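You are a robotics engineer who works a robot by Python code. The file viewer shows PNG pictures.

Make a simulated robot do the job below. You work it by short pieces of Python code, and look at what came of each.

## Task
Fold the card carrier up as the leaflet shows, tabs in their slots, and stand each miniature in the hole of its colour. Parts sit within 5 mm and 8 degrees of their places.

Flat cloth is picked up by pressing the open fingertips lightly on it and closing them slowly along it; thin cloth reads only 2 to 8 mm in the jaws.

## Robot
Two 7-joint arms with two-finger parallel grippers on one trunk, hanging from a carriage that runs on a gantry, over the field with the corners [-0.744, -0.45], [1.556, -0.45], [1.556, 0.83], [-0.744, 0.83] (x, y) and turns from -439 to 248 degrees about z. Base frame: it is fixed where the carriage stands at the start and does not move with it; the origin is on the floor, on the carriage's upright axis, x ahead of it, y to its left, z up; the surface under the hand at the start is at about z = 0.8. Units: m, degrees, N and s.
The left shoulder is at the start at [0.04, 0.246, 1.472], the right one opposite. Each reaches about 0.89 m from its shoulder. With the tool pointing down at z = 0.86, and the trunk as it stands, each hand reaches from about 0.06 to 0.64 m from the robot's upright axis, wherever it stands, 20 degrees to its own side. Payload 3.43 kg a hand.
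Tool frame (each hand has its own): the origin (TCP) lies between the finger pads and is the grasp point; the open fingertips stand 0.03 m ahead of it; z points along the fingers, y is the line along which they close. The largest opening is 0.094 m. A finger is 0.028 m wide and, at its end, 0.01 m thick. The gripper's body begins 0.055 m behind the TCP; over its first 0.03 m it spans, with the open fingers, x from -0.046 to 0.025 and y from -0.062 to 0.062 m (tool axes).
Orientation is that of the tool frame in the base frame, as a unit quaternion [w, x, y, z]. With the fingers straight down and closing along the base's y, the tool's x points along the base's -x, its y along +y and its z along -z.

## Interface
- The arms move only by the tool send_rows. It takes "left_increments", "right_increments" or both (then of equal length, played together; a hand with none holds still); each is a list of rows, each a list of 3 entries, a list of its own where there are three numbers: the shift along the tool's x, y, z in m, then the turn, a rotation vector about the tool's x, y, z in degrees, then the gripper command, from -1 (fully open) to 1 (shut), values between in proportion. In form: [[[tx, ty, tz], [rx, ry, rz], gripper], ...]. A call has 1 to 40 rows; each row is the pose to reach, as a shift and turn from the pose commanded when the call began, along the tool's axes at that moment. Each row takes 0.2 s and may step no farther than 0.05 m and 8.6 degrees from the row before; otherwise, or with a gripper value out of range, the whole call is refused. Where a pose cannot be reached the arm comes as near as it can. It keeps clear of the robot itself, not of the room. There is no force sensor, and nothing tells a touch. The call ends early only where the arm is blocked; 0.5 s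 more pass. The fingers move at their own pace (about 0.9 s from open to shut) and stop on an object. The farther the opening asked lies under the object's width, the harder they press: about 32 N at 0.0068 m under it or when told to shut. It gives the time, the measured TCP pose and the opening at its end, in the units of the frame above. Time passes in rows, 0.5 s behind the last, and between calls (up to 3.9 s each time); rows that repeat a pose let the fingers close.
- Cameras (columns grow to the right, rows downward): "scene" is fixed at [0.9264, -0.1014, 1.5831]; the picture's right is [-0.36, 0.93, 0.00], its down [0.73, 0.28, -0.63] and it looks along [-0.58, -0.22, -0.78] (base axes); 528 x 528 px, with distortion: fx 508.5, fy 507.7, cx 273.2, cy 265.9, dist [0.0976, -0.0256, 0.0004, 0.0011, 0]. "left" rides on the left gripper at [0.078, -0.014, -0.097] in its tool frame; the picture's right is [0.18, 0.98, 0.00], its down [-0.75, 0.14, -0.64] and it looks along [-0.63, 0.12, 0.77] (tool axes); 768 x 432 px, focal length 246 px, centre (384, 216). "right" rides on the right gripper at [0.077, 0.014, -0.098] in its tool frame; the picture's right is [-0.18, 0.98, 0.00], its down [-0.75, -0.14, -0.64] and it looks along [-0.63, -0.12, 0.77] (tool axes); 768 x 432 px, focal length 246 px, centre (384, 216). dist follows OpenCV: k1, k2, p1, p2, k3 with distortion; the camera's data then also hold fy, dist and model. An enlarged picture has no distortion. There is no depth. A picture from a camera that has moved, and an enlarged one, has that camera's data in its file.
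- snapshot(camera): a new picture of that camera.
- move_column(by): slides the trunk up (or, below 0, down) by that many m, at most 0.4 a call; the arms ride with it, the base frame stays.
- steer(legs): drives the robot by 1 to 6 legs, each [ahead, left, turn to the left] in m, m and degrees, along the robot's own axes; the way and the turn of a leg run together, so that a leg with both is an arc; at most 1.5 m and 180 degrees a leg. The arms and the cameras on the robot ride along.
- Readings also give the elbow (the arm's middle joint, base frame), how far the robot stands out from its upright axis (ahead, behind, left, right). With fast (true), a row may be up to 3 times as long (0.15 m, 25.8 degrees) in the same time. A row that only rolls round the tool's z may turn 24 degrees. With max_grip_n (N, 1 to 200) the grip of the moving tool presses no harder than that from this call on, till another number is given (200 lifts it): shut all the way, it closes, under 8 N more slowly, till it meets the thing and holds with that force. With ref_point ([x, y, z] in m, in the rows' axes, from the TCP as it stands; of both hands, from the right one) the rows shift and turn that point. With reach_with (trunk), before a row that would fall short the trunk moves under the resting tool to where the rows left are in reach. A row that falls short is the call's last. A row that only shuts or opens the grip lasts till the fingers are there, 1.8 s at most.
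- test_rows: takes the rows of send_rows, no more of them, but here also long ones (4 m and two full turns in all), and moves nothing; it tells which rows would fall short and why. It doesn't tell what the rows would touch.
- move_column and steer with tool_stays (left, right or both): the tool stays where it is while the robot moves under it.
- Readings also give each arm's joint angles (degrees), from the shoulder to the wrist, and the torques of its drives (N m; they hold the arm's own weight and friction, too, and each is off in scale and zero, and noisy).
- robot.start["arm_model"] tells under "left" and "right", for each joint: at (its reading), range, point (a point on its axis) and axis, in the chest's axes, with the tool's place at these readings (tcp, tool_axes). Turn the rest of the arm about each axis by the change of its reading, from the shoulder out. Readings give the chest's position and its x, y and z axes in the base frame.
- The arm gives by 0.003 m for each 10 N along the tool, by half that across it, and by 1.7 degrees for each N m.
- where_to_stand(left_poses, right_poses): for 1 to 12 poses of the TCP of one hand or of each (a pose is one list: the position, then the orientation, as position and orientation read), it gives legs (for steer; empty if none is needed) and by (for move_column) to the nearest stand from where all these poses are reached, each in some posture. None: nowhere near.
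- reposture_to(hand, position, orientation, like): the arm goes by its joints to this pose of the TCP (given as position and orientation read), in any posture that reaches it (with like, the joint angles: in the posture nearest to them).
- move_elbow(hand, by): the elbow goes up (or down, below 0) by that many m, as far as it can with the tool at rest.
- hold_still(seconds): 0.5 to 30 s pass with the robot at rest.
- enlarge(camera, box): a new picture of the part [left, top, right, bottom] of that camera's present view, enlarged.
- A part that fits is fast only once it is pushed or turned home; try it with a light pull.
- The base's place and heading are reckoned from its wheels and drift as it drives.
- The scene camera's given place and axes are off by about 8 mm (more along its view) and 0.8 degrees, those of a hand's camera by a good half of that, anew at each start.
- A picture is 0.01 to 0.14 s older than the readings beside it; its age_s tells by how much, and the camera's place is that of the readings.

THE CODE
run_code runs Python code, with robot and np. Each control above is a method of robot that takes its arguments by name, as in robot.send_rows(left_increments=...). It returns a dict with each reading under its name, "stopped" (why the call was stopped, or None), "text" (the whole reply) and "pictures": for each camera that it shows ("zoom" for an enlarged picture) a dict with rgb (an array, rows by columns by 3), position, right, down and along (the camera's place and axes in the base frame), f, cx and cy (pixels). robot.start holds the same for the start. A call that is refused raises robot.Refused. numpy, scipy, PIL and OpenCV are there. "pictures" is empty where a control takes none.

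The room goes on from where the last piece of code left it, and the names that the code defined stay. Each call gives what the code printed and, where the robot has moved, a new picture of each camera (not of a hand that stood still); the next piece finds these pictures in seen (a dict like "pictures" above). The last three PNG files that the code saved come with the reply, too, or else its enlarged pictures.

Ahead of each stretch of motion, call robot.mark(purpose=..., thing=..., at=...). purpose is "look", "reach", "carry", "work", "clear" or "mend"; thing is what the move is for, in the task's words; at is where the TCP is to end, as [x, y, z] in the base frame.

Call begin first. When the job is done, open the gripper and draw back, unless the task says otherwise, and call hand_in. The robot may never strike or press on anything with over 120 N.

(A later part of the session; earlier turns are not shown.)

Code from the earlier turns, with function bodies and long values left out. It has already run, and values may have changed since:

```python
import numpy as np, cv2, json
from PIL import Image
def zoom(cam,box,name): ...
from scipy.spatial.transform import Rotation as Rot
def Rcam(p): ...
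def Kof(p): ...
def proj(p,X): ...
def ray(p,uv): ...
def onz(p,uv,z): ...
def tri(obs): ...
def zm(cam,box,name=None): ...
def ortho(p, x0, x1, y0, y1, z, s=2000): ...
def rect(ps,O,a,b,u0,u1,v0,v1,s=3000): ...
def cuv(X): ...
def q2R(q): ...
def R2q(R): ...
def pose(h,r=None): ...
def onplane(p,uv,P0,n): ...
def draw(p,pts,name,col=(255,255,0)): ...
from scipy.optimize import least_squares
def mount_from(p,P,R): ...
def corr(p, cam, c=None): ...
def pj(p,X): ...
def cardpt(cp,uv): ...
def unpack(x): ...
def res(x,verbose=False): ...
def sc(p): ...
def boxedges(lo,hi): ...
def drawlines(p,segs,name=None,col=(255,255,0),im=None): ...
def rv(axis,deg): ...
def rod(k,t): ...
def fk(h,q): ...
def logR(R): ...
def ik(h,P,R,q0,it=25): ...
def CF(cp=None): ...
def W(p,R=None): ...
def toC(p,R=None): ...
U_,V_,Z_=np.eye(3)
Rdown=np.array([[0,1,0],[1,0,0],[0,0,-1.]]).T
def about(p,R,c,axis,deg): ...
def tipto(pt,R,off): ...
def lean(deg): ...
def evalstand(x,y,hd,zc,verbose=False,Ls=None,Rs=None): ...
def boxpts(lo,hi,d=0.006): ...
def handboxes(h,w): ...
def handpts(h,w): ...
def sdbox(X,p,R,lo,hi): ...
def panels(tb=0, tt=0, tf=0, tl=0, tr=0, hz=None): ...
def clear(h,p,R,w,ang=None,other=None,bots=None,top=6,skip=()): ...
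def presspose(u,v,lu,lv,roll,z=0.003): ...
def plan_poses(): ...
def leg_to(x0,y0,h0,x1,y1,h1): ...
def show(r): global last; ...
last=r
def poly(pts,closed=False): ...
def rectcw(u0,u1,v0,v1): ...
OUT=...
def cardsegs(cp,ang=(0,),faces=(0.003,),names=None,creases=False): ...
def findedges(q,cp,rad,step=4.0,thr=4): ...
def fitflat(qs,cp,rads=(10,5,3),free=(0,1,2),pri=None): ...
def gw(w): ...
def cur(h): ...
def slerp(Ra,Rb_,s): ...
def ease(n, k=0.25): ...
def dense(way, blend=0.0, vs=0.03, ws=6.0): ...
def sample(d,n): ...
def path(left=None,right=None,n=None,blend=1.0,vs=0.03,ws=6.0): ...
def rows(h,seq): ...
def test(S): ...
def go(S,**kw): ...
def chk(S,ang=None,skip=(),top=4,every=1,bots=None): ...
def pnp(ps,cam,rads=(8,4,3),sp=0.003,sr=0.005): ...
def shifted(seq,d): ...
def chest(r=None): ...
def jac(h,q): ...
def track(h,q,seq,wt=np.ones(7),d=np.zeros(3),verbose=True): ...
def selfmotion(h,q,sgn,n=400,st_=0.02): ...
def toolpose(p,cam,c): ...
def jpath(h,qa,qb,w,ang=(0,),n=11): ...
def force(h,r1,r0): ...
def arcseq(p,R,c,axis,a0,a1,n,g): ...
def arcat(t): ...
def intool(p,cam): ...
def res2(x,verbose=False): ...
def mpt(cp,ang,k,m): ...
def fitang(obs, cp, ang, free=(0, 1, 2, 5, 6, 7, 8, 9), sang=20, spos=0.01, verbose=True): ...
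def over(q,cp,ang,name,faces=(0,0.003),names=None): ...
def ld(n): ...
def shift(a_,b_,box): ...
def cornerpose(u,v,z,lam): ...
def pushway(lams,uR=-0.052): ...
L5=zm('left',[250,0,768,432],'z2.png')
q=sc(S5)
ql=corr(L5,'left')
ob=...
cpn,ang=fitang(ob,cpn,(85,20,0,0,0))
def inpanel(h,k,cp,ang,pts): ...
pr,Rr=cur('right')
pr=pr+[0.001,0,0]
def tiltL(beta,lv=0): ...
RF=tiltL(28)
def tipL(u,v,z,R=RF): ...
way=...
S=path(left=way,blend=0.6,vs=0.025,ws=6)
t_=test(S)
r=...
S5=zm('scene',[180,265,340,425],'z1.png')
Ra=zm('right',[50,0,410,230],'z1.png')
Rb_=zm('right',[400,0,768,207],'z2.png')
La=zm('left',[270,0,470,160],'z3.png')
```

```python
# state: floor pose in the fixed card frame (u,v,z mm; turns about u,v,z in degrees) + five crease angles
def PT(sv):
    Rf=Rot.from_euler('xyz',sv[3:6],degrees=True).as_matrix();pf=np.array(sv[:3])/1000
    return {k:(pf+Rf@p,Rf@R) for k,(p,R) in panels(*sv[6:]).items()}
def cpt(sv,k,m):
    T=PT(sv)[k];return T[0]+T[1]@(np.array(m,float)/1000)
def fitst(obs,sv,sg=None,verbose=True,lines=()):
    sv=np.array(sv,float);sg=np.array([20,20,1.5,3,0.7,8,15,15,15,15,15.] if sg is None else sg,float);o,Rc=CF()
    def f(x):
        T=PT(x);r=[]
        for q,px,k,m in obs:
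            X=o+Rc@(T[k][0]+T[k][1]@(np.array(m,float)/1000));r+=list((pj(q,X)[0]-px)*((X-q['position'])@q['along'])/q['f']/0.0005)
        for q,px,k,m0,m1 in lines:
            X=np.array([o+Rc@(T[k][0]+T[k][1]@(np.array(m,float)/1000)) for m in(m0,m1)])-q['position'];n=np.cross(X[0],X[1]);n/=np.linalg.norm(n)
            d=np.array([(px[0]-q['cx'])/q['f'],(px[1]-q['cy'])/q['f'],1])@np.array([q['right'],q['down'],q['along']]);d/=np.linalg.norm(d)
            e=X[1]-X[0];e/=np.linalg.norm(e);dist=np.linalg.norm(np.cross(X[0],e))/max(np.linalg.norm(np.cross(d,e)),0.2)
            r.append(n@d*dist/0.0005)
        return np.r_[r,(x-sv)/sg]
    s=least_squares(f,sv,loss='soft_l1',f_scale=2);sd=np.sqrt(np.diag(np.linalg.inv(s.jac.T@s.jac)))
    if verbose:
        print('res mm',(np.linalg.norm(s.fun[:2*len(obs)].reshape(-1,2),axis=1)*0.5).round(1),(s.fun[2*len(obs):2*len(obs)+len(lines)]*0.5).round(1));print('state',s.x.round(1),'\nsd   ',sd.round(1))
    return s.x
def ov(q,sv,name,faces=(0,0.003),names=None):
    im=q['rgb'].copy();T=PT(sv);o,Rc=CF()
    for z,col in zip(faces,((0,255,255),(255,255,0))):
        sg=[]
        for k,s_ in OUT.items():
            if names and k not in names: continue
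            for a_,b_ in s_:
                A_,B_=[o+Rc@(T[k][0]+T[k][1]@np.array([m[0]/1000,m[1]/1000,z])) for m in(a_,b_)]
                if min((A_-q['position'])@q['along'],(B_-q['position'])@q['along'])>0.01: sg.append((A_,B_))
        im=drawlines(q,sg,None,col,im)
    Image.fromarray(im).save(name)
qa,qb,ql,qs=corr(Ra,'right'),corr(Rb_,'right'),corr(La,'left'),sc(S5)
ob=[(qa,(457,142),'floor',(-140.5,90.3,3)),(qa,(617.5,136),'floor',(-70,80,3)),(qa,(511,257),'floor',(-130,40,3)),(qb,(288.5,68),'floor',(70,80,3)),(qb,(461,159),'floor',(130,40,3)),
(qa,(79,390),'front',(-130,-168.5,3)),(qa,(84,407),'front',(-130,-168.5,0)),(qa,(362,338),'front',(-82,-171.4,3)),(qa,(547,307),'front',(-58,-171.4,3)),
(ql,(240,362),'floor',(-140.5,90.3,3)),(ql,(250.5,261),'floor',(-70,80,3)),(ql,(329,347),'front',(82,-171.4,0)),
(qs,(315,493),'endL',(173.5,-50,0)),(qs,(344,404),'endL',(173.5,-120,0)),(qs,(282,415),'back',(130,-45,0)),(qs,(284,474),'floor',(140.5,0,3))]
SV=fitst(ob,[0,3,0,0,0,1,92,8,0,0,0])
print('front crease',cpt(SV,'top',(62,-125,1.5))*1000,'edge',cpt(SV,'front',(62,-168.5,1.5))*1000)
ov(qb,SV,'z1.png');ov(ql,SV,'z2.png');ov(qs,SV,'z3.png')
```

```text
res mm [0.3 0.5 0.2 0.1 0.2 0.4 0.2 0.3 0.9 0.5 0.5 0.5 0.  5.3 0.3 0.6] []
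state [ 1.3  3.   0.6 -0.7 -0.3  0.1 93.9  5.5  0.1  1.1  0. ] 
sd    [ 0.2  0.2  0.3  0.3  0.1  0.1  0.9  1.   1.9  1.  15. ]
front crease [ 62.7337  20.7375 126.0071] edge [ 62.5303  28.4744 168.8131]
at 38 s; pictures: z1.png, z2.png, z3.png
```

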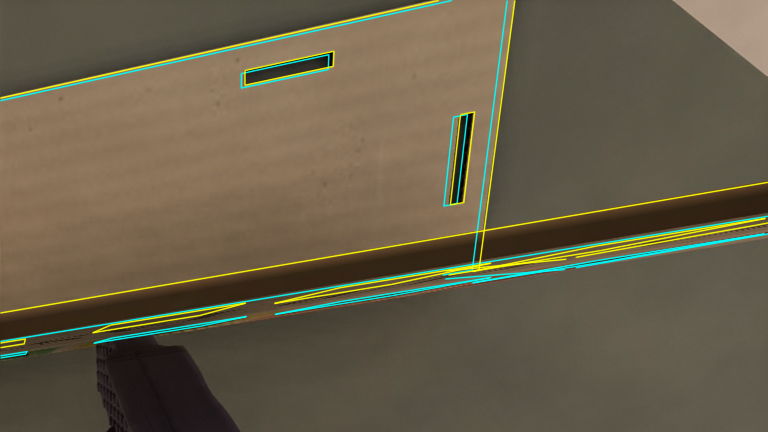

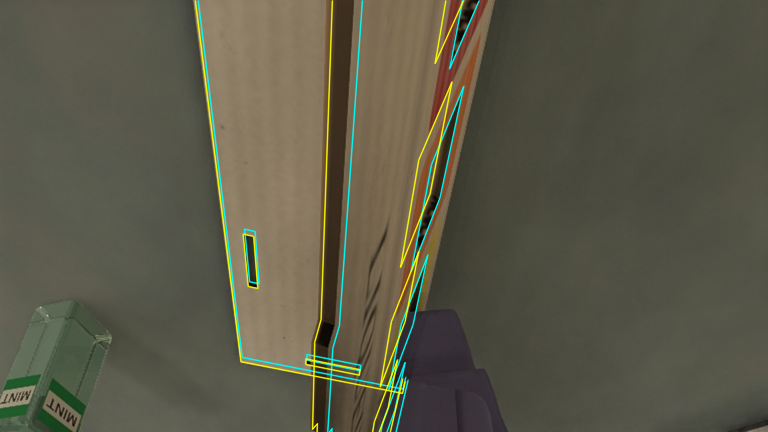

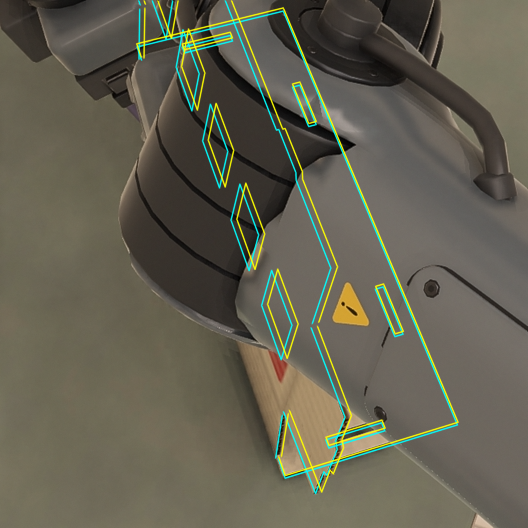

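```python
def topframe(sv,u):
    T=PT(sv)['top'];return cpt(sv,'top',(u,-125,1.5)),T[1][:,2],-T[1][:,1]   # crease point, forward normal, up along the top
def foldpose(fr,npad,s,w,beta=28):
    c,n,up=fr;lv=np.degrees(np.arctan2(up[1],up[2]));R=tiltL(beta,lv)
    return tipto(c+n*(npad-w/2)+up*s,R,[.0125,0,.03]),R,gw(w)
fr=topframe(SV,68);way=[]
for t,w in((0,.02),(10,.04),(20,.045),(35,.045),(50,.045),(65,.045),(78,.045),(90,.045)):
    a_=np.radians(t);rho=.043-.005*t/90
    way.append(foldpose(fr,rho*np.sin(a_)-.0065*np.cos(a_)-.005,rho*np.cos(a_)+.0065*np.sin(a_)-.005,w))
S=path(left=way,blend=0.3,vs=0.009,ws=4);chk(S,None,top=3);t_=test(S)
if 'every row' in t_['text']:
    robot.mark(purpose='work',thing='card carrier, front flap',at=[float(x) for x in W(way[-1][0])])
    r=go(S)
sv=SV.copy();sv[8]=90
Ra=zm('right',[100,0,768,376]);ov(corr(Ra,'right'),sv,'z1.png');La=zm('left',[200,0,560,203]);ov(corr(La,'left'),sv,'z2.png')
```

```text
left 10 [((38.9, 0), ('tip+', 'right.body')), ((40.0, 0), ('tip-', 'right.body')), ((51.1, 0), ('fin+', 'right.body'))]
every row is in reach
t 39.9 stopped None
left card [ 73.4  35.9 159.2] dev mm [ 1.6 -1.1  1.7] deg [-0.2 -0.1  0. ] w 0.0452 q [26.2, 29.4, -98.3, 108.8, -18.8, -44.9, 13.7] tq [5.15, 2.12, 3.05, 7.57, -0.08, 0.25, 0.01]
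right card [-49.6  -1.7 102.1] dev mm [1.4 0.1 1.1] deg [-0.1  0.2  0.3] w 0.0679 q [-30.1, -6.7, 2.1, 102.7, -26.7, -93.3, 36.6] tq [0.06, -1.61, -1.04, 7.32, -0.42, -0.24, -0.11]
chest [0.4514, -0.1058, 1.5214] [0.4522, -0.1071, -36.4]
at 40 s; pictures: scene, left, z1.png, z2.png
```

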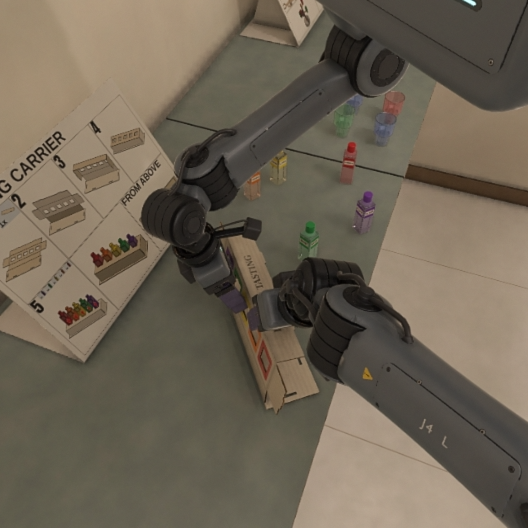

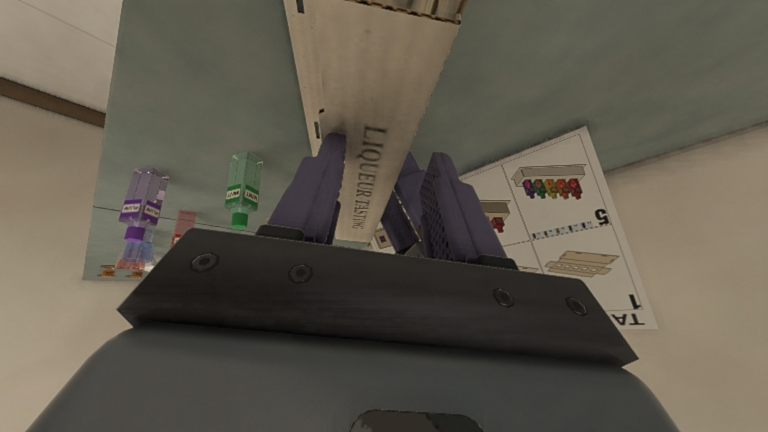

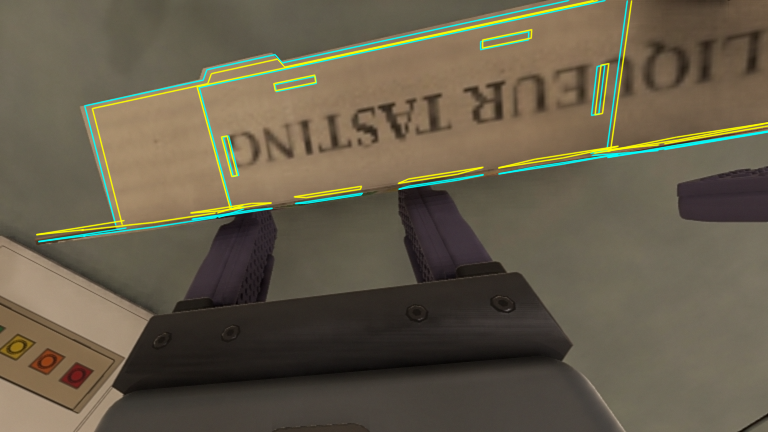

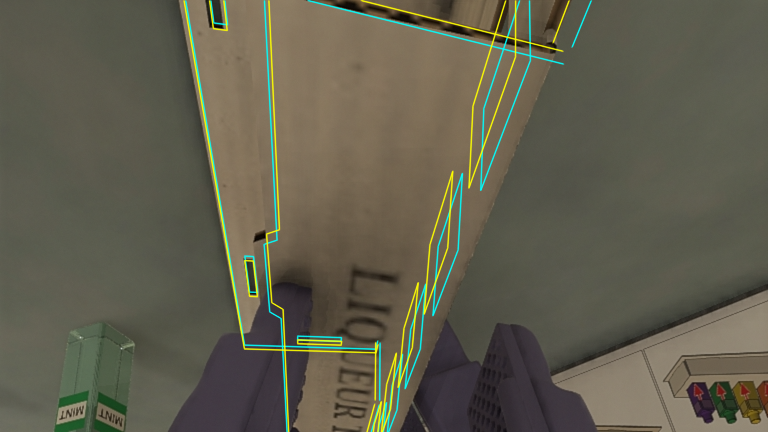

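```python
way=[]
for t,gap,ex_ in((100,.008,0),(110,.005,0),(120,.003,0),(130,.0015,0),(140,.0005,.0008),(152,0,.0016),):
    a_=np.radians(t);rho=.034
    npad=rho*np.sin(a_)-.0015*np.cos(a_);s_=rho*np.cos(a_)+.0015*np.sin(a_)
    w=npad+.0015+gap
    p_,R_,g_=foldpose(fr,npad+0.001,s_-0.001,w);way.append((p_,R_,gw(w-ex_)))
S=path(left=way,blend=0.3,vs=0.005,ws=4);S['left']+=[S['left'][-1]]*2;t_=test(S)
if 'every row' in t_['text']:
    r=go(S)
print(w)
sv=SV.copy();sv[8]=150
Ra=zm('right',[100,0,768,376]);La=zm('left',[250,0,550,200],'z2.png');Sa=zm('scene',[225,310,325,410],'z3.png');ov(corr(Ra,'right'),sv,'z1.png')
```

```text
every row is in reach
t 42.0 stopped None
left card [ 72.6  28.8 132.2] dev mm [ 0.7 -1.   5.7] deg [-0.2  0.  -0.1] w 0.0168 q [26.4, 27.6, -99.5, 103.2, -16.7, -41.1, 12.1] tq [4.72, 3.51, 1.52, 1.87, -0.72, -0.6, 0.08]
right card [-49.7  -1.8 101.9] dev mm [1.3 0.  0.9] deg [-0.2  0.1  0.5] w 0.0679 q [-30.1, -6.7, 2.1, 102.7, -26.8, -93.2, 36.6] tq [-0.33, -1.74, -1.59, 7.91, -0.26, -0.11, 0.11]
chest [0.4521, -0.106, 1.5202] [0.4522, -0.1071, -36.4]
0.018786454524008674
at 42 s; pictures: scene, left, z2.png, z3.png, z1.png
```

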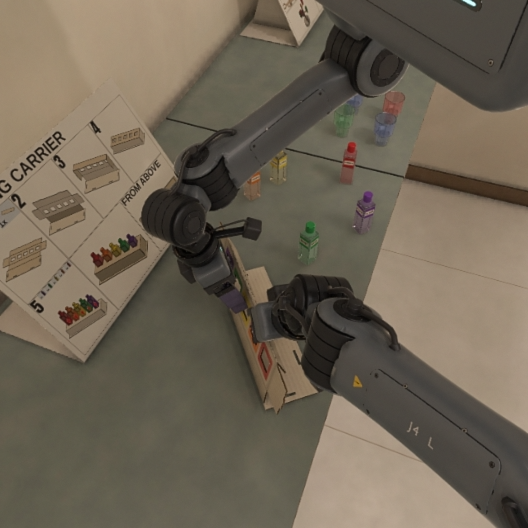

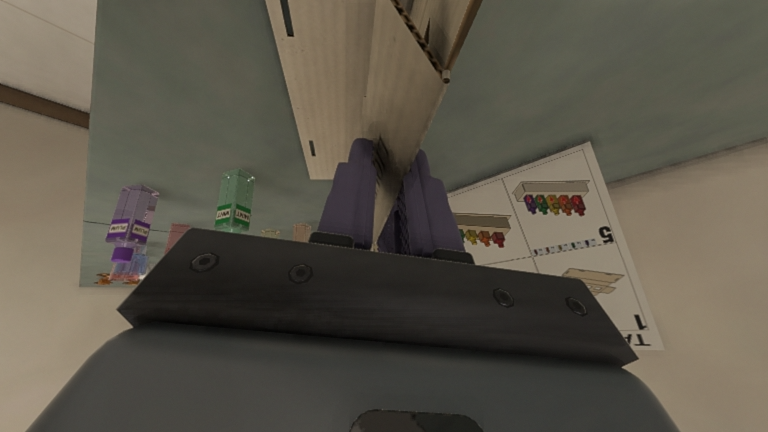

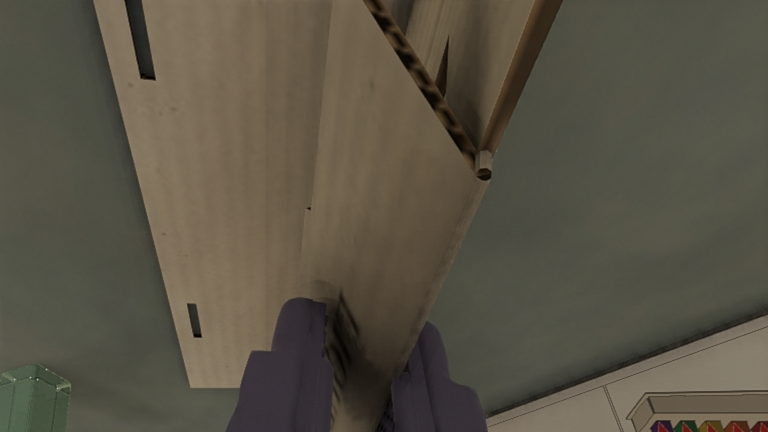

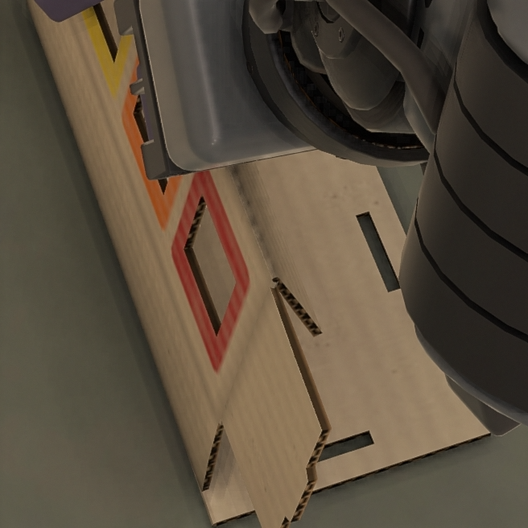

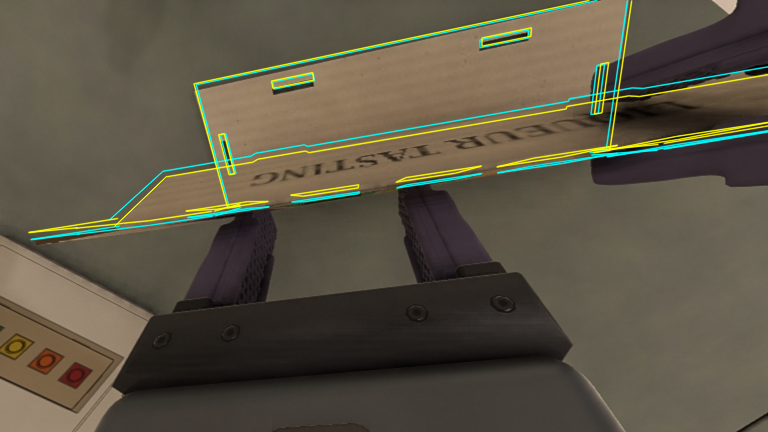

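```python
qa,ql,qs=corr(Ra,'right'),corr(La,'left'),sc(Sa)
ob=[(qa,(194,88),'floor',(-140.5,90.3,3)),(qa,(293,86),'floor',(-70,80,3)),(qa,(506,40),'floor',(70,80,3)),
(ql,(190,387),'floor',(-140.5,90.3,3)),(ql,(195,320),'floor',(-70,80,3)),(ql,(485,175),'top',(130,-125,1.5)),
(qs,(277,281),'top',(130,-125,1.5)),(qs,(318,334),'front',(130,-168.5,1.5)),(qs,(220,426),'back',(130,-45,1.5)),(qs,(206,490),'back',(130,0,1.5)),(qs,(323,431),'endL',(173.5,-120,0)),(qs,(378.5,252),'floor',(70,80,3)),(qs,(216,524),'floor',(140.5,0,3)),(qs,(203,198),'top',(85,-100,0)),(qs,(216,333),'top',(115,-70,0))]
ln=[(ql,(362,0),'front',(130,-125,0),(130,-168.5,0)),(ql,(320,120),'front',(130,-168.5,0),(90,-168.5,0))]
sv1=fitst(ob,sv,lines=ln)
```

```text
res mm [0.6 1.1 0.9 0.4 1.  0.3 0.6 0.7 0.2 1.8 0.5 1.5 0.2 0.9 1.5] [-0.   0.2]
state [  1.7   0.9   0.4  -1.   -0.1   0.5  95.5   5.3 149.9   0.3   0. ] 
sd    [ 0.3  0.2  0.8  0.7  0.2  0.1  1.1  1.   0.6  0.9 15. ]
at 42 s; pictures: none, as the robot has not moved
```

```python
way=[foldpose(fr,.024,-.022,.032),foldpose(fr,.048,-.012,.060),foldpose(fr,.062,0.0,.075)]
S=path(left=way,blend=0.3,n=5);S['left']+=[S['left'][-1]]
robot.mark(purpose='clear',thing='card carrier, front flap',at=[float(x) for x in W(way[-1][0])])
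r=go(S)
sv=sv1.copy();sv[8]=85
Ra=zm('right',[100,0,768,376],'z1.png');La=zm('left',[250,0,550,200],'z2.png');Sa=zm('scene',[225,310,325,410],'z3.png')
```

```text
t 43.5 stopped None
left card [ 73.8  50.9 155.3] dev mm [2.  0.4 1.7] deg [ 0.1  0.1 -0. ] w 0.0753 q [25.6, 29.8, -100.0, 109.2, -16.3, -45.1, 12.3] tq [6.09, 1.65, 4.34, 7.95, 0.24, 0.42, 0.13]
right card [-49.6  -2.  102.3] dev mm [ 1.4 -0.2  1.3] deg [0.1 0.1 0.1] w 0.0679 q [-30.0, -7.1, 2.5, 102.7, -26.8, -93.6, 36.4] tq [-0.73, -1.06, -2.23, 6.86, -0.47, -0.45, 0.04]
chest [0.452, -0.106, 1.5201] [0.4522, -0.1071, -36.4]
at 44 s; pictures: scene, left, z1.png, z2.png, z3.png
```

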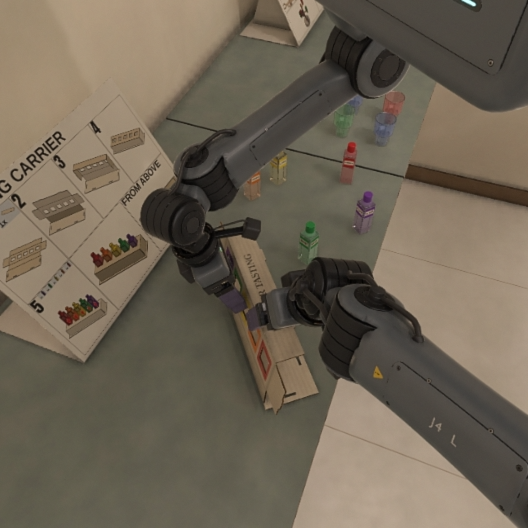

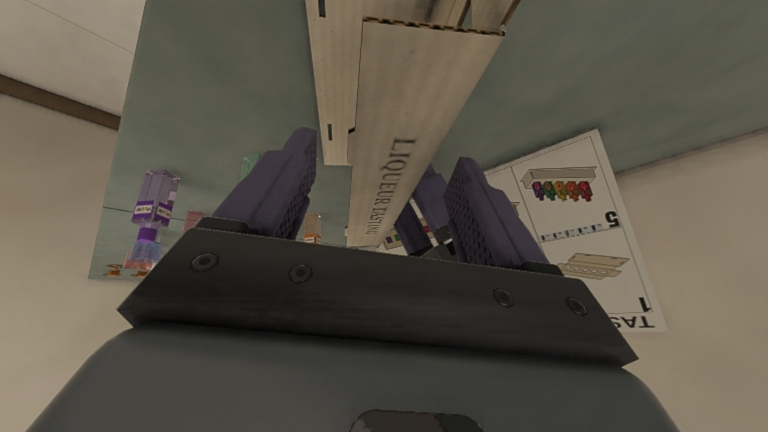

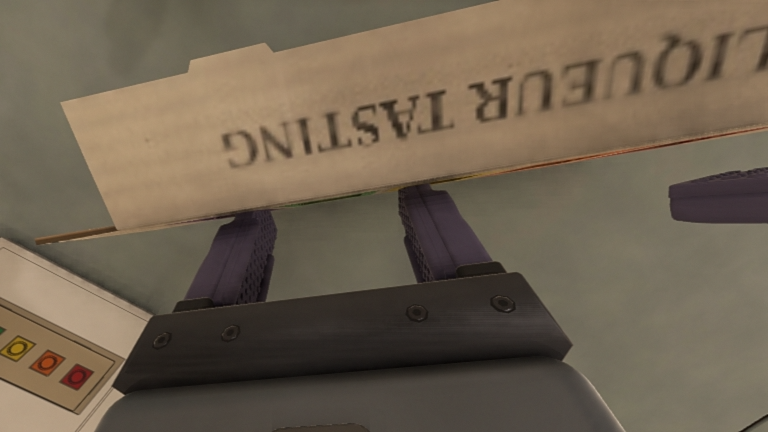

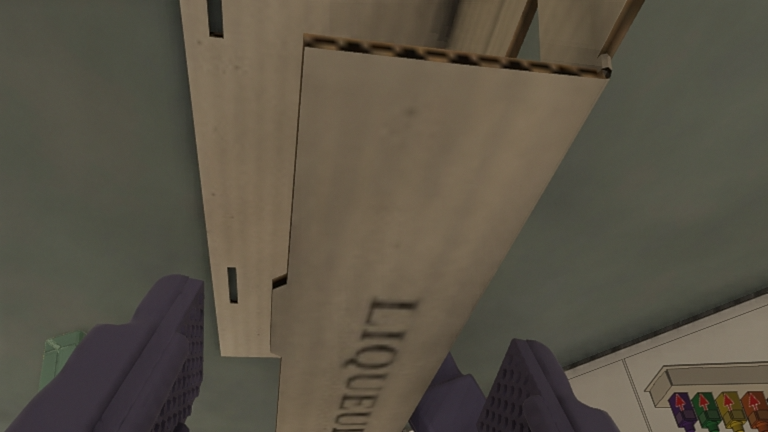

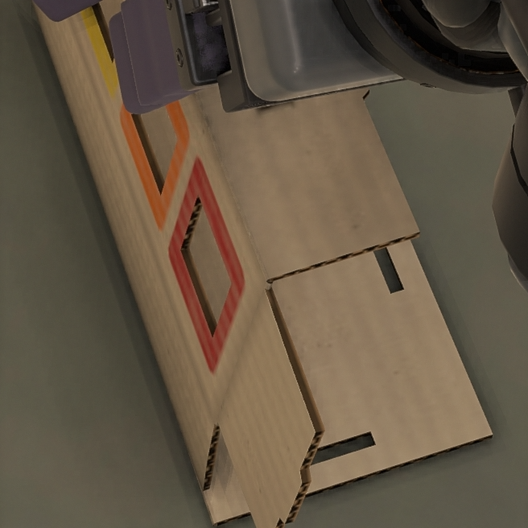

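```python
qa,ql,qs=corr(Ra,'right'),corr(La,'left'),sc(Sa)
ob=[(qa,(61,102),'front',(-130,-168.5,0)),(qa,(191,60),'front',(-82,-171.4,0)),(qa,(266,43),'front',(-58,-171.4,0)),
(ql,(220,356),'floor',(-140.5,90.3,3)),(ql,(233,285),'floor',(-70,80,3)),(ql,(606,73),'top',(130,-125,1.5)),(ql,(305,45),'front',(130,-168.5,0)),(ql,(304,34),'front',(130,-168.5,3)),(ql,(274,289),'front',(82,-171.4,0)),
(qs,(269,282),'top',(130,-125,1.5)),(qs,(419,233),'front',(130,-168.5,0)),(qs,(216,426),'back',(130,-45,1.5)),(qs,(206,490),'back',(130,0,1.5)),(qs,(317,431),'endL',(173.5,-120,0)),(qs,(494,435),'floor',(140.5,90.3,3)),(qs,(216,524),'floor',(140.5,0,3)),(qs,(199,199),'top',(85,-100,0)),(qs,(213,335),'top',(115,-70,0))]
SV=fitst(ob,sv);print(SV[6]+SV[7]-SV[3])
```

```text
res mm [0.4 0.6 1.  0.8 0.8 0.2 0.4 0.9 0.5 0.8 0.3 0.5 1.9 0.5 0.5 0.6 1.2 1.2] []
state [ 2.5  1.8  0.5  0.1 -0.5  0.3 94.8  6.1 79.5  1.1  0. ] 
sd    [ 0.4  0.3  0.6  0.6  0.1  0.1  1.   1.1  0.8  0.8 15. ]
100.78740029011404
at 44 s; pictures: none, as the robot has not moved
```

```python
fr=topframe(SV,68)
way=[foldpose(fr,.056,.014,.068),foldpose(fr,.040,.016,.054),foldpose(fr,.034,.008,.046)]
for t,gap in((90,.009),(105,.006),(120,.003),(133,.0015),(146,.0005),(160,0)):
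    a_=np.radians(t);rho=.033
    npad=rho*np.sin(a_)-.0015*np.cos(a_);s_=rho*np.cos(a_)+.0015*np.sin(a_)
    w=npad+.0015+gap
    p_,R_,g_=foldpose(fr,npad+0.0005,s_-0.002,w);way.append((p_,R_,gw(w-(0.0004 if t>140 else 0))))
print(w)
S=path(left=way,blend=0.3,vs=0.007,ws=4);S['left']+=[S['left'][-1]]*2;print(len(S['left']))
robot.mark(purpose='work',thing='card carrier, front flap',at=[float(x) for x in W(way[-1][0])])
r=go(S)
Ra=zm('right',[100,0,768,376],'z1.png');La=zm('left',[250,0,550,200],'z2.png');Sa=zm('scene',[225,310,325,410],'z3.png')
```

```text
0.014196203660925935
14
t 46.4 stopped None
left card [ 73.3  25.7 127.3] dev mm [ 0.6 -1.2  2.7] deg [-0.1  0.1 -0.2] w 0.013 q [26.3, 27.4, -99.8, 102.1, -15.3, -40.2, 10.9] tq [4.41, 1.86, 2.54, 4.83, -0.44, 0.02, 0.18]
right card [-49.7  -1.6 101.9] dev mm [1.3 0.3 0.9] deg [-0.1 -0.   0.5] w 0.0679 q [-30.1, -6.6, 2.0, 102.6, -26.9, -93.0, 36.6] tq [0.7, -1.26, -1.29, 7.33, -0.13, -0.39, 0.21]
chest [0.4525, -0.1065, 1.5224] [0.4522, -0.1072, -36.4]
at 46 s; pictures: scene, left, z1.png, z2.png, z3.png
```

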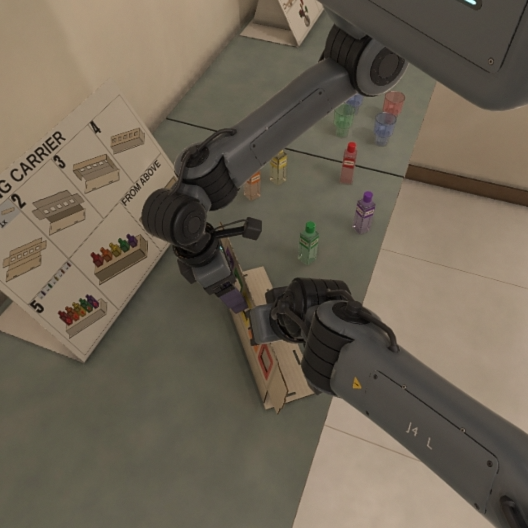

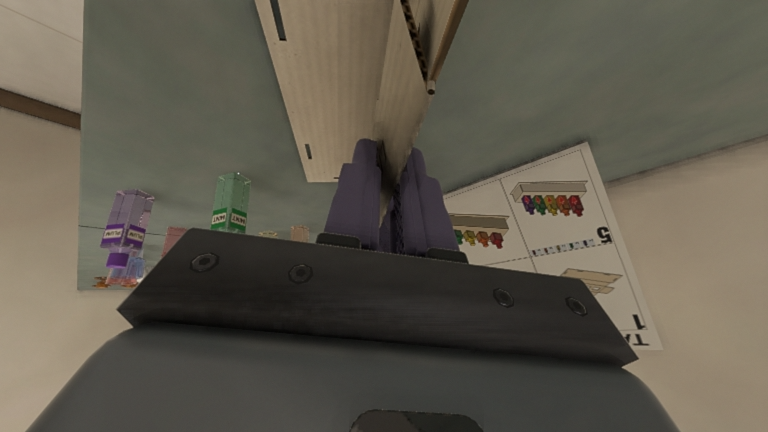

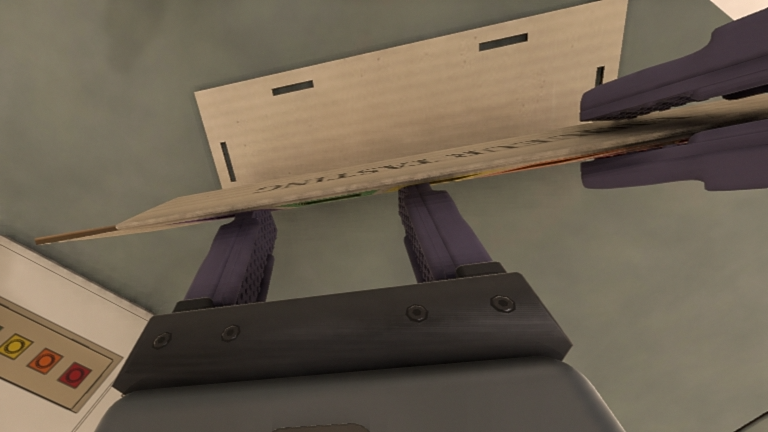

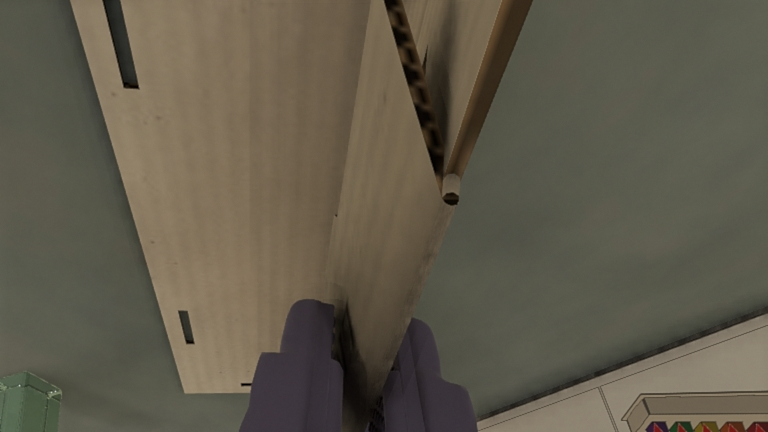

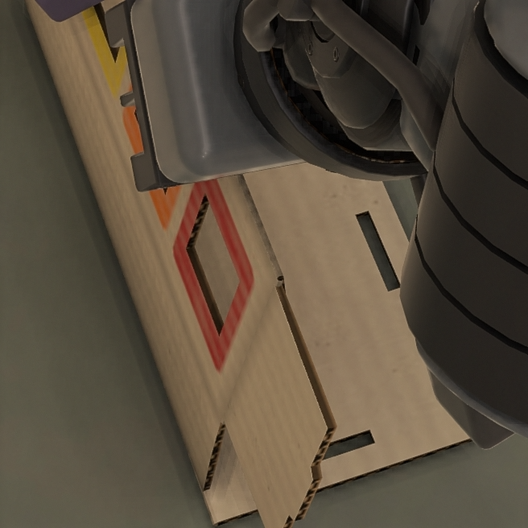

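```python
qa,ql,qs=corr(Ra,'right'),corr(La,'left'),sc(Sa)
ob=[(qa,(194,92),'floor',(-140.5,90.3,3)),(qa,(293,88),'floor',(-70,80,3)),(qa,(503,42),'floor',(70,80,3)),
(ql,(184,393),'floor',(-140.5,90.3,3)),(ql,(186,327),'floor',(-70,80,3)),(ql,(451,199),'top',(130,-125,1.5)),
(qs,(280,280),'top',(130,-125,1.5)),(qs,(222,424),'back',(130,-45,1.5)),(qs,(206,490),'back',(130,0,1.5)),(qs,(329,430),'endL',(173.5,-120,0)),(qs,(378,251),'floor',(70,80,3)),(qs,(216,524),'floor',(140.5,0,3)),(qs,(206,196),'top',(85,-100,0)),(qs,(219,333),'top',(115,-70,0))]
ln=[(ql,(384,0),'front',(130,-125,0),(130,-168.5,0)),(ql,(353,120),'front',(130,-168.5,0),(90,-168.5,0))]
sv=SV.copy();sv[8]=160;sv1=fitst(ob,sv,lines=ln)
```

```text
res mm [0.7 0.8 0.4 0.4 0.9 0.4 0.4 0.4 1.5 0.5 1.6 0.3 0.7 1.3] [0.1 0.1]
state [  1.4   0.4   0.7  -1.6   0.1   0.9  95.7   4.4 165.3   1.    0. ] 
sd    [ 0.3  0.2  0.9  0.7  0.2  0.1  1.1  1.1  0.7  0.9 15. ]
at 46 s; pictures: none, as the robot has not moved
```

```python
way=[foldpose(fr,.022,-.028,.030),foldpose(fr,.048,-.016,.060),foldpose(fr,.062,0.002,.075)]
S=path(left=way,blend=0.3,n=5);S['left']+=[S['left'][-1]]
robot.mark(purpose='clear',thing='card carrier, front flap',at=[float(x) for x in W(way[-1][0])])
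r=go(S)
Ra=zm('right',[100,0,768,376],'z1.png');La=zm('left',[250,0,550,200],'z2.png');Sa=zm('scene',[225,310,325,410],'z3.png')
```

```text
t 47.8 stopped None
left card [ 72.9  51.  156.6] dev mm [ 0.6 -0.4  1.5] deg [-0.   0.1 -0.2] w 0.075 q [25.5, 30.1, -100.5, 109.4, -14.8, -45.3, 11.0] tq [5.3, 1.13, 4.39, 8.4, 0.22, 0.46, 0.15]
right card [-49.5  -1.9 102.3] dev mm [ 1.5 -0.1  1.3] deg [ 0.  -0.   0.1] w 0.0679 q [-29.9, -7.1, 2.5, 102.5, -26.7, -93.4, 36.4] tq [-0.69, -0.89, -2.21, 6.82, -0.44, -0.48, 0.02]
chest [0.4525, -0.1063, 1.5225] [0.4522, -0.1071, -36.4]
at 48 s; pictures: scene, left, z1.png, z2.png, z3.png
```

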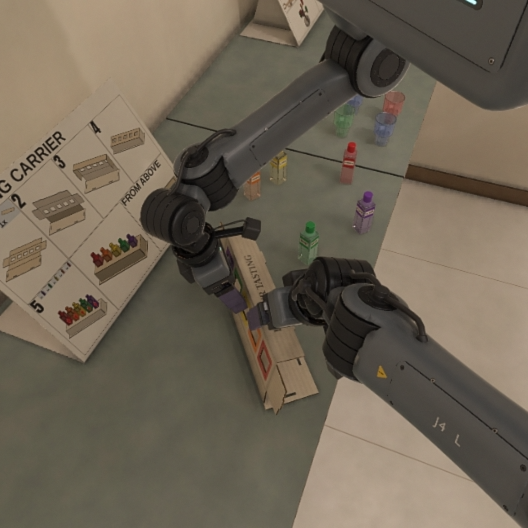

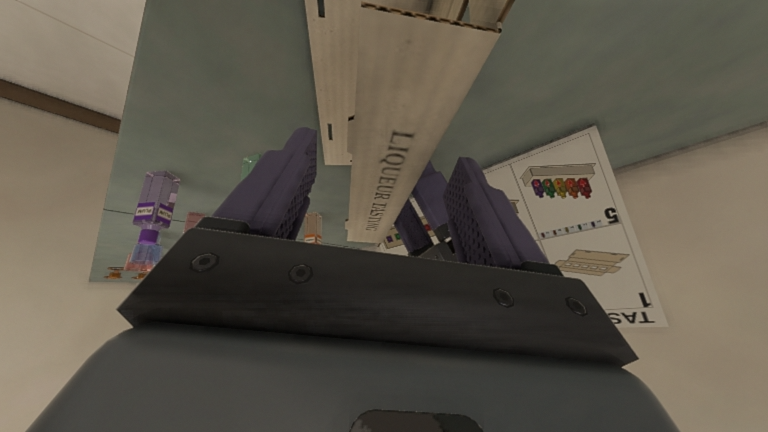

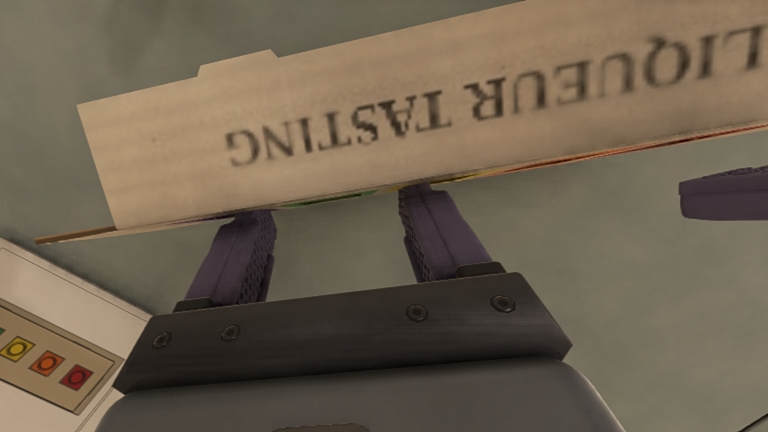

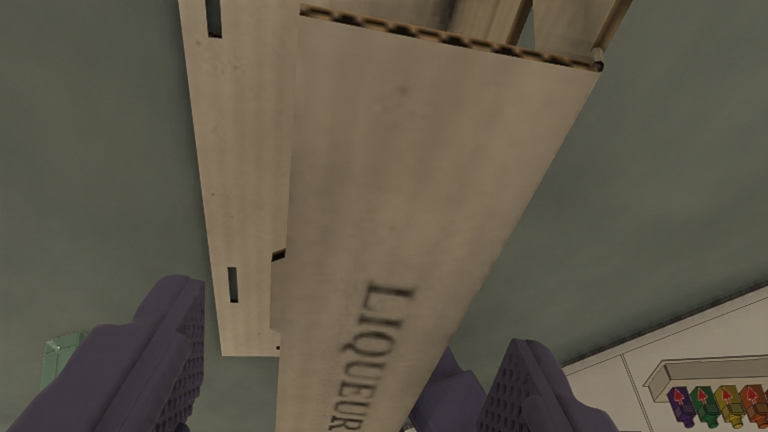

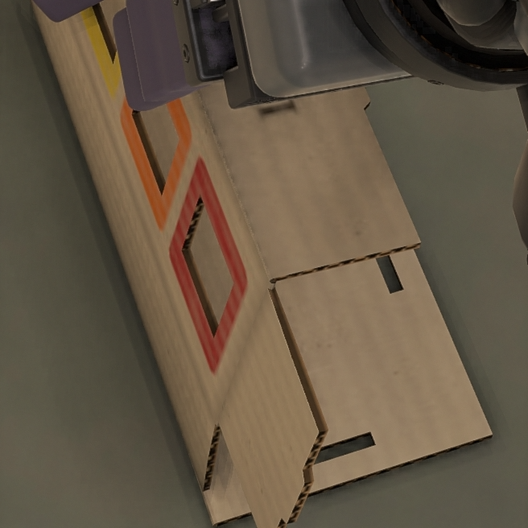

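```python
qa,ql,qs=corr(Ra,'right'),corr(La,'left'),sc(Sa)
ob=[(qa,(77,105),'front',(-130,-168.5,0)),(qa,(199,66),'front',(-82,-171.4,0)),(qa,(270,49),'front',(-58,-171.4,0)),
(ql,(221,355),'floor',(-140.5,90.3,3)),(ql,(233,285),'floor',(-70,80,3)),(ql,(598,67),'top',(130,-125,1.5)),(ql,(299,14),'front',(130,-168.5,0)),(ql,(301,4),'front',(130,-168.5,3)),(ql,(272,263),'front',(82,-171.4,0)),
(qs,(272,281),'top',(130,-125,1.5)),(qs,(421,244),'front',(130,-168.5,0)),(qs,(217,425),'back',(130,-45,1.5)),(qs,(206,490),'back',(130,0,1.5)),(qs,(321,431),'endL',(173.5,-120,0)),(qs,(494,435),'floor',(140.5,90.3,3)),(qs,(216,524),'floor',(140.5,0,3)),(qs,(200,198),'top',(85,-100,0)),(qs,(214,335),'top',(115,-70,0))]
sv=SV.copy();sv[8]=88;SV=fitst(ob,sv);print(SV[6]+SV[7]-SV[3])
```

```text
res mm [0.4 0.3 0.6 0.9 0.5 0.8 0.3 0.3 0.4 0.2 0.5 0.5 1.5 0.3 1.1 0.9 0.7 1.1] []
state [ 1.2  2.  -0.4 -1.9 -0.   0.5 92.6  6.8 87.1  1.2  0. ] 
sd    [ 0.4  0.3  0.7  0.6  0.1  0.1  1.   1.1  0.7  0.8 15. ]
101.26473872132611
at 48 s; pictures: none, as the robot has not moved
```

```python
cm=cpt(SV,'back',(-50,-45,1.5));print(cm*1000)
ax=PT(SV)['top'][1][:,0]
dT=54.
pr,Rr=cur('right')
svT=SV.copy();svT[7]+=dT
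def endpose(sv,side,uc,depth,w,dv=0.0):
    # fingers square to the top; uc = middle of the jaws, depth = fingertips below the top's outer face
    T=PT(sv)['top'];z=T[1][:,2];x=-T[1][:,1];R=np.c_[x,np.cross(z,x),z]
    return tipto(cpt(sv,'top',(side*uc,-85-dv,depth)),R,[0.0004,0,.03]),R,gw(w)
pH,RH,gH=endpose(svT,1,130.5,-14,.045)
pl,Rl=cur('left')
wayL=[(pl+[.015,.0,.045],Rl,gw(.07)),(pl+[.06,-.01,.055],slerp(Rl,RH,0.35),gw(.06)),(pH-RH[:,2]*0.05,slerp(Rl,RH,0.85),gH),(pH,RH,gH)]
S=path(left=wayL,blend=1.0,vs=0.02,ws=6.0);n=len(S['left']);print(n)
k0=4;S['right']=[(pr,Rr,1.)]*k0+arcseq(pr,Rr,cm,-ax,0,dT,n-k0-2,1.);S['right']+=[S['right'][-1]]*2
es=np.r_[np.zeros(k0),ease(n-k0-2),1,1]
chk(S,lambda i:(SV[6]+2,SV[7]+dT*es[i],87,0,0),top=6,skip=[('tip','top')]);t_=test(S)
for h in S:
    o=track(h,np.radians(last[h+'_joint angles']),S[h]);print(h,np.degrees(o[-1][0]).round(),o[-1][1])
```

```text
[-48.8755   5.0862  45.9534]
23
left 23 [((12.3, 22), ('tip+', 'endL')), ((13.4, 0), ('tip+', 'front')), ((17.2, 0), ('tip-', 'front')), ((24.5, 22), ('tip-', 'endL')), ((30.6, 22), ('tip-', 'back')), ((31.1, 0), ('fin+', 'front'))]
right 23 [((0.6, 0), ('fin+', 'top')), ((0.6, 0), ('fin-', 'top')), ((13.3, 10), ('fin+', 'front')), ((13.3, 10), ('fin-', 'front')), ((20.7, 19), ('tip+', 'front')), ((20.8, 18), ('tip-', 'front'))]
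every row is in reach
left [ 36.   5. -91.  70. -82. -30. 143.] 7.858786807481195e-17
right [-25.  29. -72.  96.  65. -35.  36.] 1.4787822841525175e-16
at 48 s; pictures: scene
```

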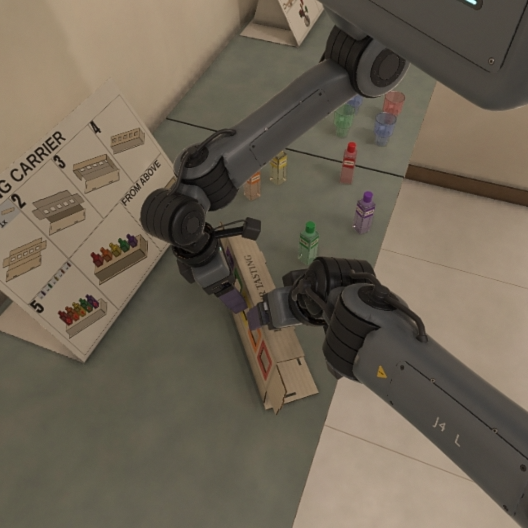

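```python
q0=np.radians(last['left_joint angles']);sm=selfmotion('left',q0,1)
svC=SV.copy();svC[7]=180-SV[6]+SV[3]
fut=[endpose(svT,1,123.25,20,.0165)]*3+[endpose(svC,1,123.25,20,.0165)]*3
for q2,e in [(q0,fk('left',q0)[2][3])]+sm[10::12]:
    o=track('left',q2,S['left']+fut)
    print(np.degrees(q2).round(),e.round(3),'->',np.degrees(o[-7][0]).round(),np.degrees(o[-4][0]).round(),np.degrees(o[-1][0]).round(),round(max(x[1] for x in o),4))
```

```text
[  26.   30. -101.  109.  -15.  -45.   11.] [ 0.168  0.389 -0.281] -> [ 36.   5. -91.  70. -82. -30. 143.] [ 33.   3. -93.  65. -76. -30. 138.] [  32.   12. -105.   84.  -50.  -53.  136.] 0.0105
[ 18.  31. -92. 109. -17. -46.   5.] [ 0.135  0.394 -0.291] -> [ 36.   5. -91.  70. -82. -30. 143.] [ 33.   3. -93.  65. -76. -30. 138.] [  32.   12. -105.   84.  -50.  -53.  136.] 0.0416
[ 11.  31. -84. 109. -18. -47.  -2.] [ 0.099  0.395 -0.3  ] -> [ -11.  -10.  -21.   78.  -56. -102.   66.] [ -8.  -6. -28.  72. -54. -93.  70.] [  3.  17. -71.  87. -26. -70.  83.] 0.0378
[  3.  30. -75. 109. -20. -48.  -9.] [ 0.063  0.391 -0.307] -> [ -12.   -8.  -25.   81.  -43. -101.   56.] [-10.  -5. -30.  75. -41. -94.  59.] [ -0.  17. -69.  88. -19. -71.  74.] 0.0131
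[ -5.  28. -66. 109. -21. -50. -16.] [ 0.027  0.382 -0.312] -> [ -13.   -6.  -30.   84.  -24. -100.   42.] [-12.  -4. -33.  78. -23. -94.  44.] [ -5.  16. -65.  89.  -7. -72.  59.] 0.0011
[-12.  25. -58. 109. -22. -51. -24.] [-0.01   0.368 -0.314] -> [ -13.   -4.  -35.   85.  -10. -100.   32.] [-12.  -4. -36.  79.  -9. -94.  33.] [ -9.  14. -62.  89.   4. -72.  45.] 0.0
[-19.  22. -50. 109. -23. -53. -32.] [-0.045  0.349 -0.313] -> [ -12.   -3.  -38.   85.    3. -100.   23.] [-12.  -4. -39.  79.   3. -94.  23.] [-12.  12. -60.  88.  14. -72.  34.] 0.0
[-25.  17. -43. 109. -23. -54. -41.] [-0.079  0.325 -0.309] -> [ -11.   -2.  -42.   84.   14. -100.   15.] [-12.  -4. -41.  79.  14. -94.  15.] [-15.   9. -57.  88.  22. -71.  23.] 0.0
[-31.  12. -37. 109. -23. -56. -50.] [-0.109  0.296 -0.302] -> [ -10.   -2.  -44.   84.   24. -100.    7.] [-11.  -4. -43.  78.  23. -94.   7.] [-17.   7. -55.  87.  30. -69.  12.] 0.0
[-35.   6. -31. 109. -22. -57. -60.] [-0.134  0.264 -0.292] -> [  -9.   -2.  -47.   83.   33. -100.    1.] [-11.  -5. -45.  77.  32. -94.  -0.] [-20.   3. -52.  86.  36. -67.   3.] 0.0
[-40.  -0. -27. 109. -20. -59. -70.] [-0.154  0.23  -0.279] -> [  -8.   -2.  -50.   81.   43. -101.   -6.] [-10.  -5. -46.  75.  41. -94.  -8.] [-22.   0. -48.  86.  41. -65.  -6.] 0.0
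[-43.  -7. -22. 109. -17. -60. -80.] [-0.168  0.194 -0.264] -> [  -6.   -3.  -52.   79.   52. -101.  -14.] [ -9.  -7. -47.  73.  51. -94. -16.] [-24.  -4. -44.  85.  45. -62. -14.] 0.0002
[-46. -13. -19. 109. -14. -61. -91.] [-0.176  0.159 -0.248] -> [  -4.   -3.  -55.   77.   63. -102.  -22.] [ -8.  -8. -48.  70.  60. -93. -25.] [-26.  -8. -40.  84.  47. -59. -22.] 0.0059
[ -49.  -20.  -16.  110.  -11.  -62. -102.] [-0.178  0.124 -0.23 ] -> [  -2.   -4.  -58.   73.   75. -104.  -32.] [ -7. -11. -47.  67.  71. -91. -35.] [-28. -11. -36.  84.  49. -56. -28.] 0.0103
at 48 s; pictures: none, as the robot has not moved
```

```python
robot.mark(purpose='reach',thing='card carrier, end flap',at=[float(x) for x in W(pH)])
r=robot.move_elbow(hand='left',by=-0.05);show(r)
o=track('left',np.radians(last['left_joint angles']),S['left']+fut);print(np.degrees(o[-7][0]).round(),np.degrees(o[-4][0]).round(),np.degrees(o[-1][0]).round(),round(max(x[1] for x in o),4))
t_=test(S)
```

```text
t 49.1 stopped None
left card [ 73.3  50.9 156.3] dev mm [ 1.  -0.5  1.2] deg [ 0.1  0.  -0.3] w 0.075 q [3.2, 30.3, -75.2, 109.3, -20.1, -48.4, -8.4] tq [3.03, 1.7, 1.89, 8.94, 0.08, 0.47, 0.12]
right card [-49.6  -2.  102.2] dev mm [ 1.4 -0.2  1.2] deg [ 0.  -0.   0.1] w 0.0679 q [-29.9, -7.1, 2.5, 102.5, -26.8, -93.5, 36.3] tq [-0.24, -1.46, -1.84, 6.76, -0.48, -0.51, 0.02]
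chest [0.4526, -0.1064, 1.5221] [0.4522, -0.1072, -36.4]
[ -12.   -8.  -25.   81.  -44. -101.   57.] [-10.  -5. -30.  75. -42. -94.  60.] [  0.  17. -69.  88. -20. -71.  75.] 0.0139
every row is in reach
at 49 s; pictures: scene
```

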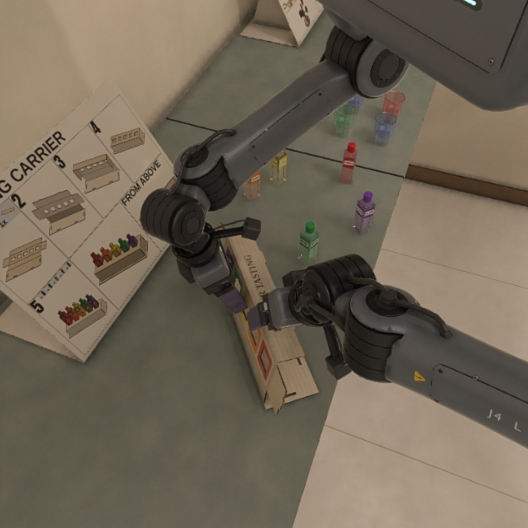

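```python
wayL=[(pl+[.015,.0,.04],Rl,gw(.07)),(pl+[.055,-.01,.035],slerp(Rl,Rdown,0.5),gw(.06)),(pH+[0.003,-0.002,0.035],slerp(Rdown,RH,0.3),gH),(pH,RH,gH)]
S=path(left=wayL,blend=1.0,vs=0.02,ws=6.5);n=len(S['left']);print(n)
k0=4;S['right']=[(pr,Rr,1.)]*k0+arcseq(pr,Rr,cm,-ax,0,dT,n-k0-5,1.);S['right']+=[S['right'][-1]]*5
es=np.r_[np.zeros(k0),ease(n-k0-5),[1]*5]
chk(S,lambda i:(SV[6]+2,SV[7]+dT*es[i],87,0,0),top=5,skip=[('tip','top'),('fin','top')]);t_=test(S)
o=track('left',np.radians(last['left_joint angles']),S['left']+fut);print(np.degrees(o[-7][0]).round(),np.degrees(o[-1][0]).round(),round(max(x[1] for x in o),4))
if 'every row' in t_['text'] and max(x[1] for x in o)<0.002:
    robot.mark(purpose='work',thing='card carrier, top',at=[float(x) for x in W(S['right'][-1][0])])
    r=go(S)
    Sa=zm('scene',[205,300,335,430],'z1.png');La=zm('left',[150,0,620,264],'z2.png');Ra=zm('right',[100,0,768,376],'z3.png')
```

```text
23
left 23 [((12.3, 22), ('tip+', 'endL')), ((13.0, 0), ('tip+', 'front')), ((16.8, 0), ('tip-', 'front')), ((24.5, 22), ('tip-', 'endL')), ((30.6, 22), ('tip-', 'back'))]
right 23 [((13.3, 9), ('fin+', 'front')), ((13.3, 9), ('fin-', 'front')), ((20.7, 16), ('tip+', 'front')), ((20.8, 15), ('tip-', 'front')), ((22.4, 0), ('tip+', 'back'))]
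every row is in reach
[ -12.   -3.  -38.   85.    0. -100.   24.] [-11.  12. -60.  88.  12. -72.  36.] 0.0
t 54.1 stopped None
left card [133.4  23.7 103.7] dev mm [ 2.  -0.  -0.2] deg [-0.1 -0.1 -0.3] w 0.0448 q [-12.3, -3.0, -37.6, 85.2, 0.2, -99.8, 24.5] tq [2.47, -4.92, -1.68, 8.21, -0.34, -0.39, 0.1]
right card [-50.9  45.7  84.2] dev mm [0.6 0.2 0.4] deg [ 0.   0.3 -0.1] w 0.0679 q [-22.7, 29.7, -74.5, 95.9, 66.4, -36.6, 36.4] tq [-4.37, 2.18, -2.52, 5.34, 0.4, 0.33, 0.08]
chest [0.4525, -0.1063, 1.5221] [0.4522, -0.1071, -36.4]
at 54 s; pictures: scene, right, left, z1.png, z2.png, z3.png
```

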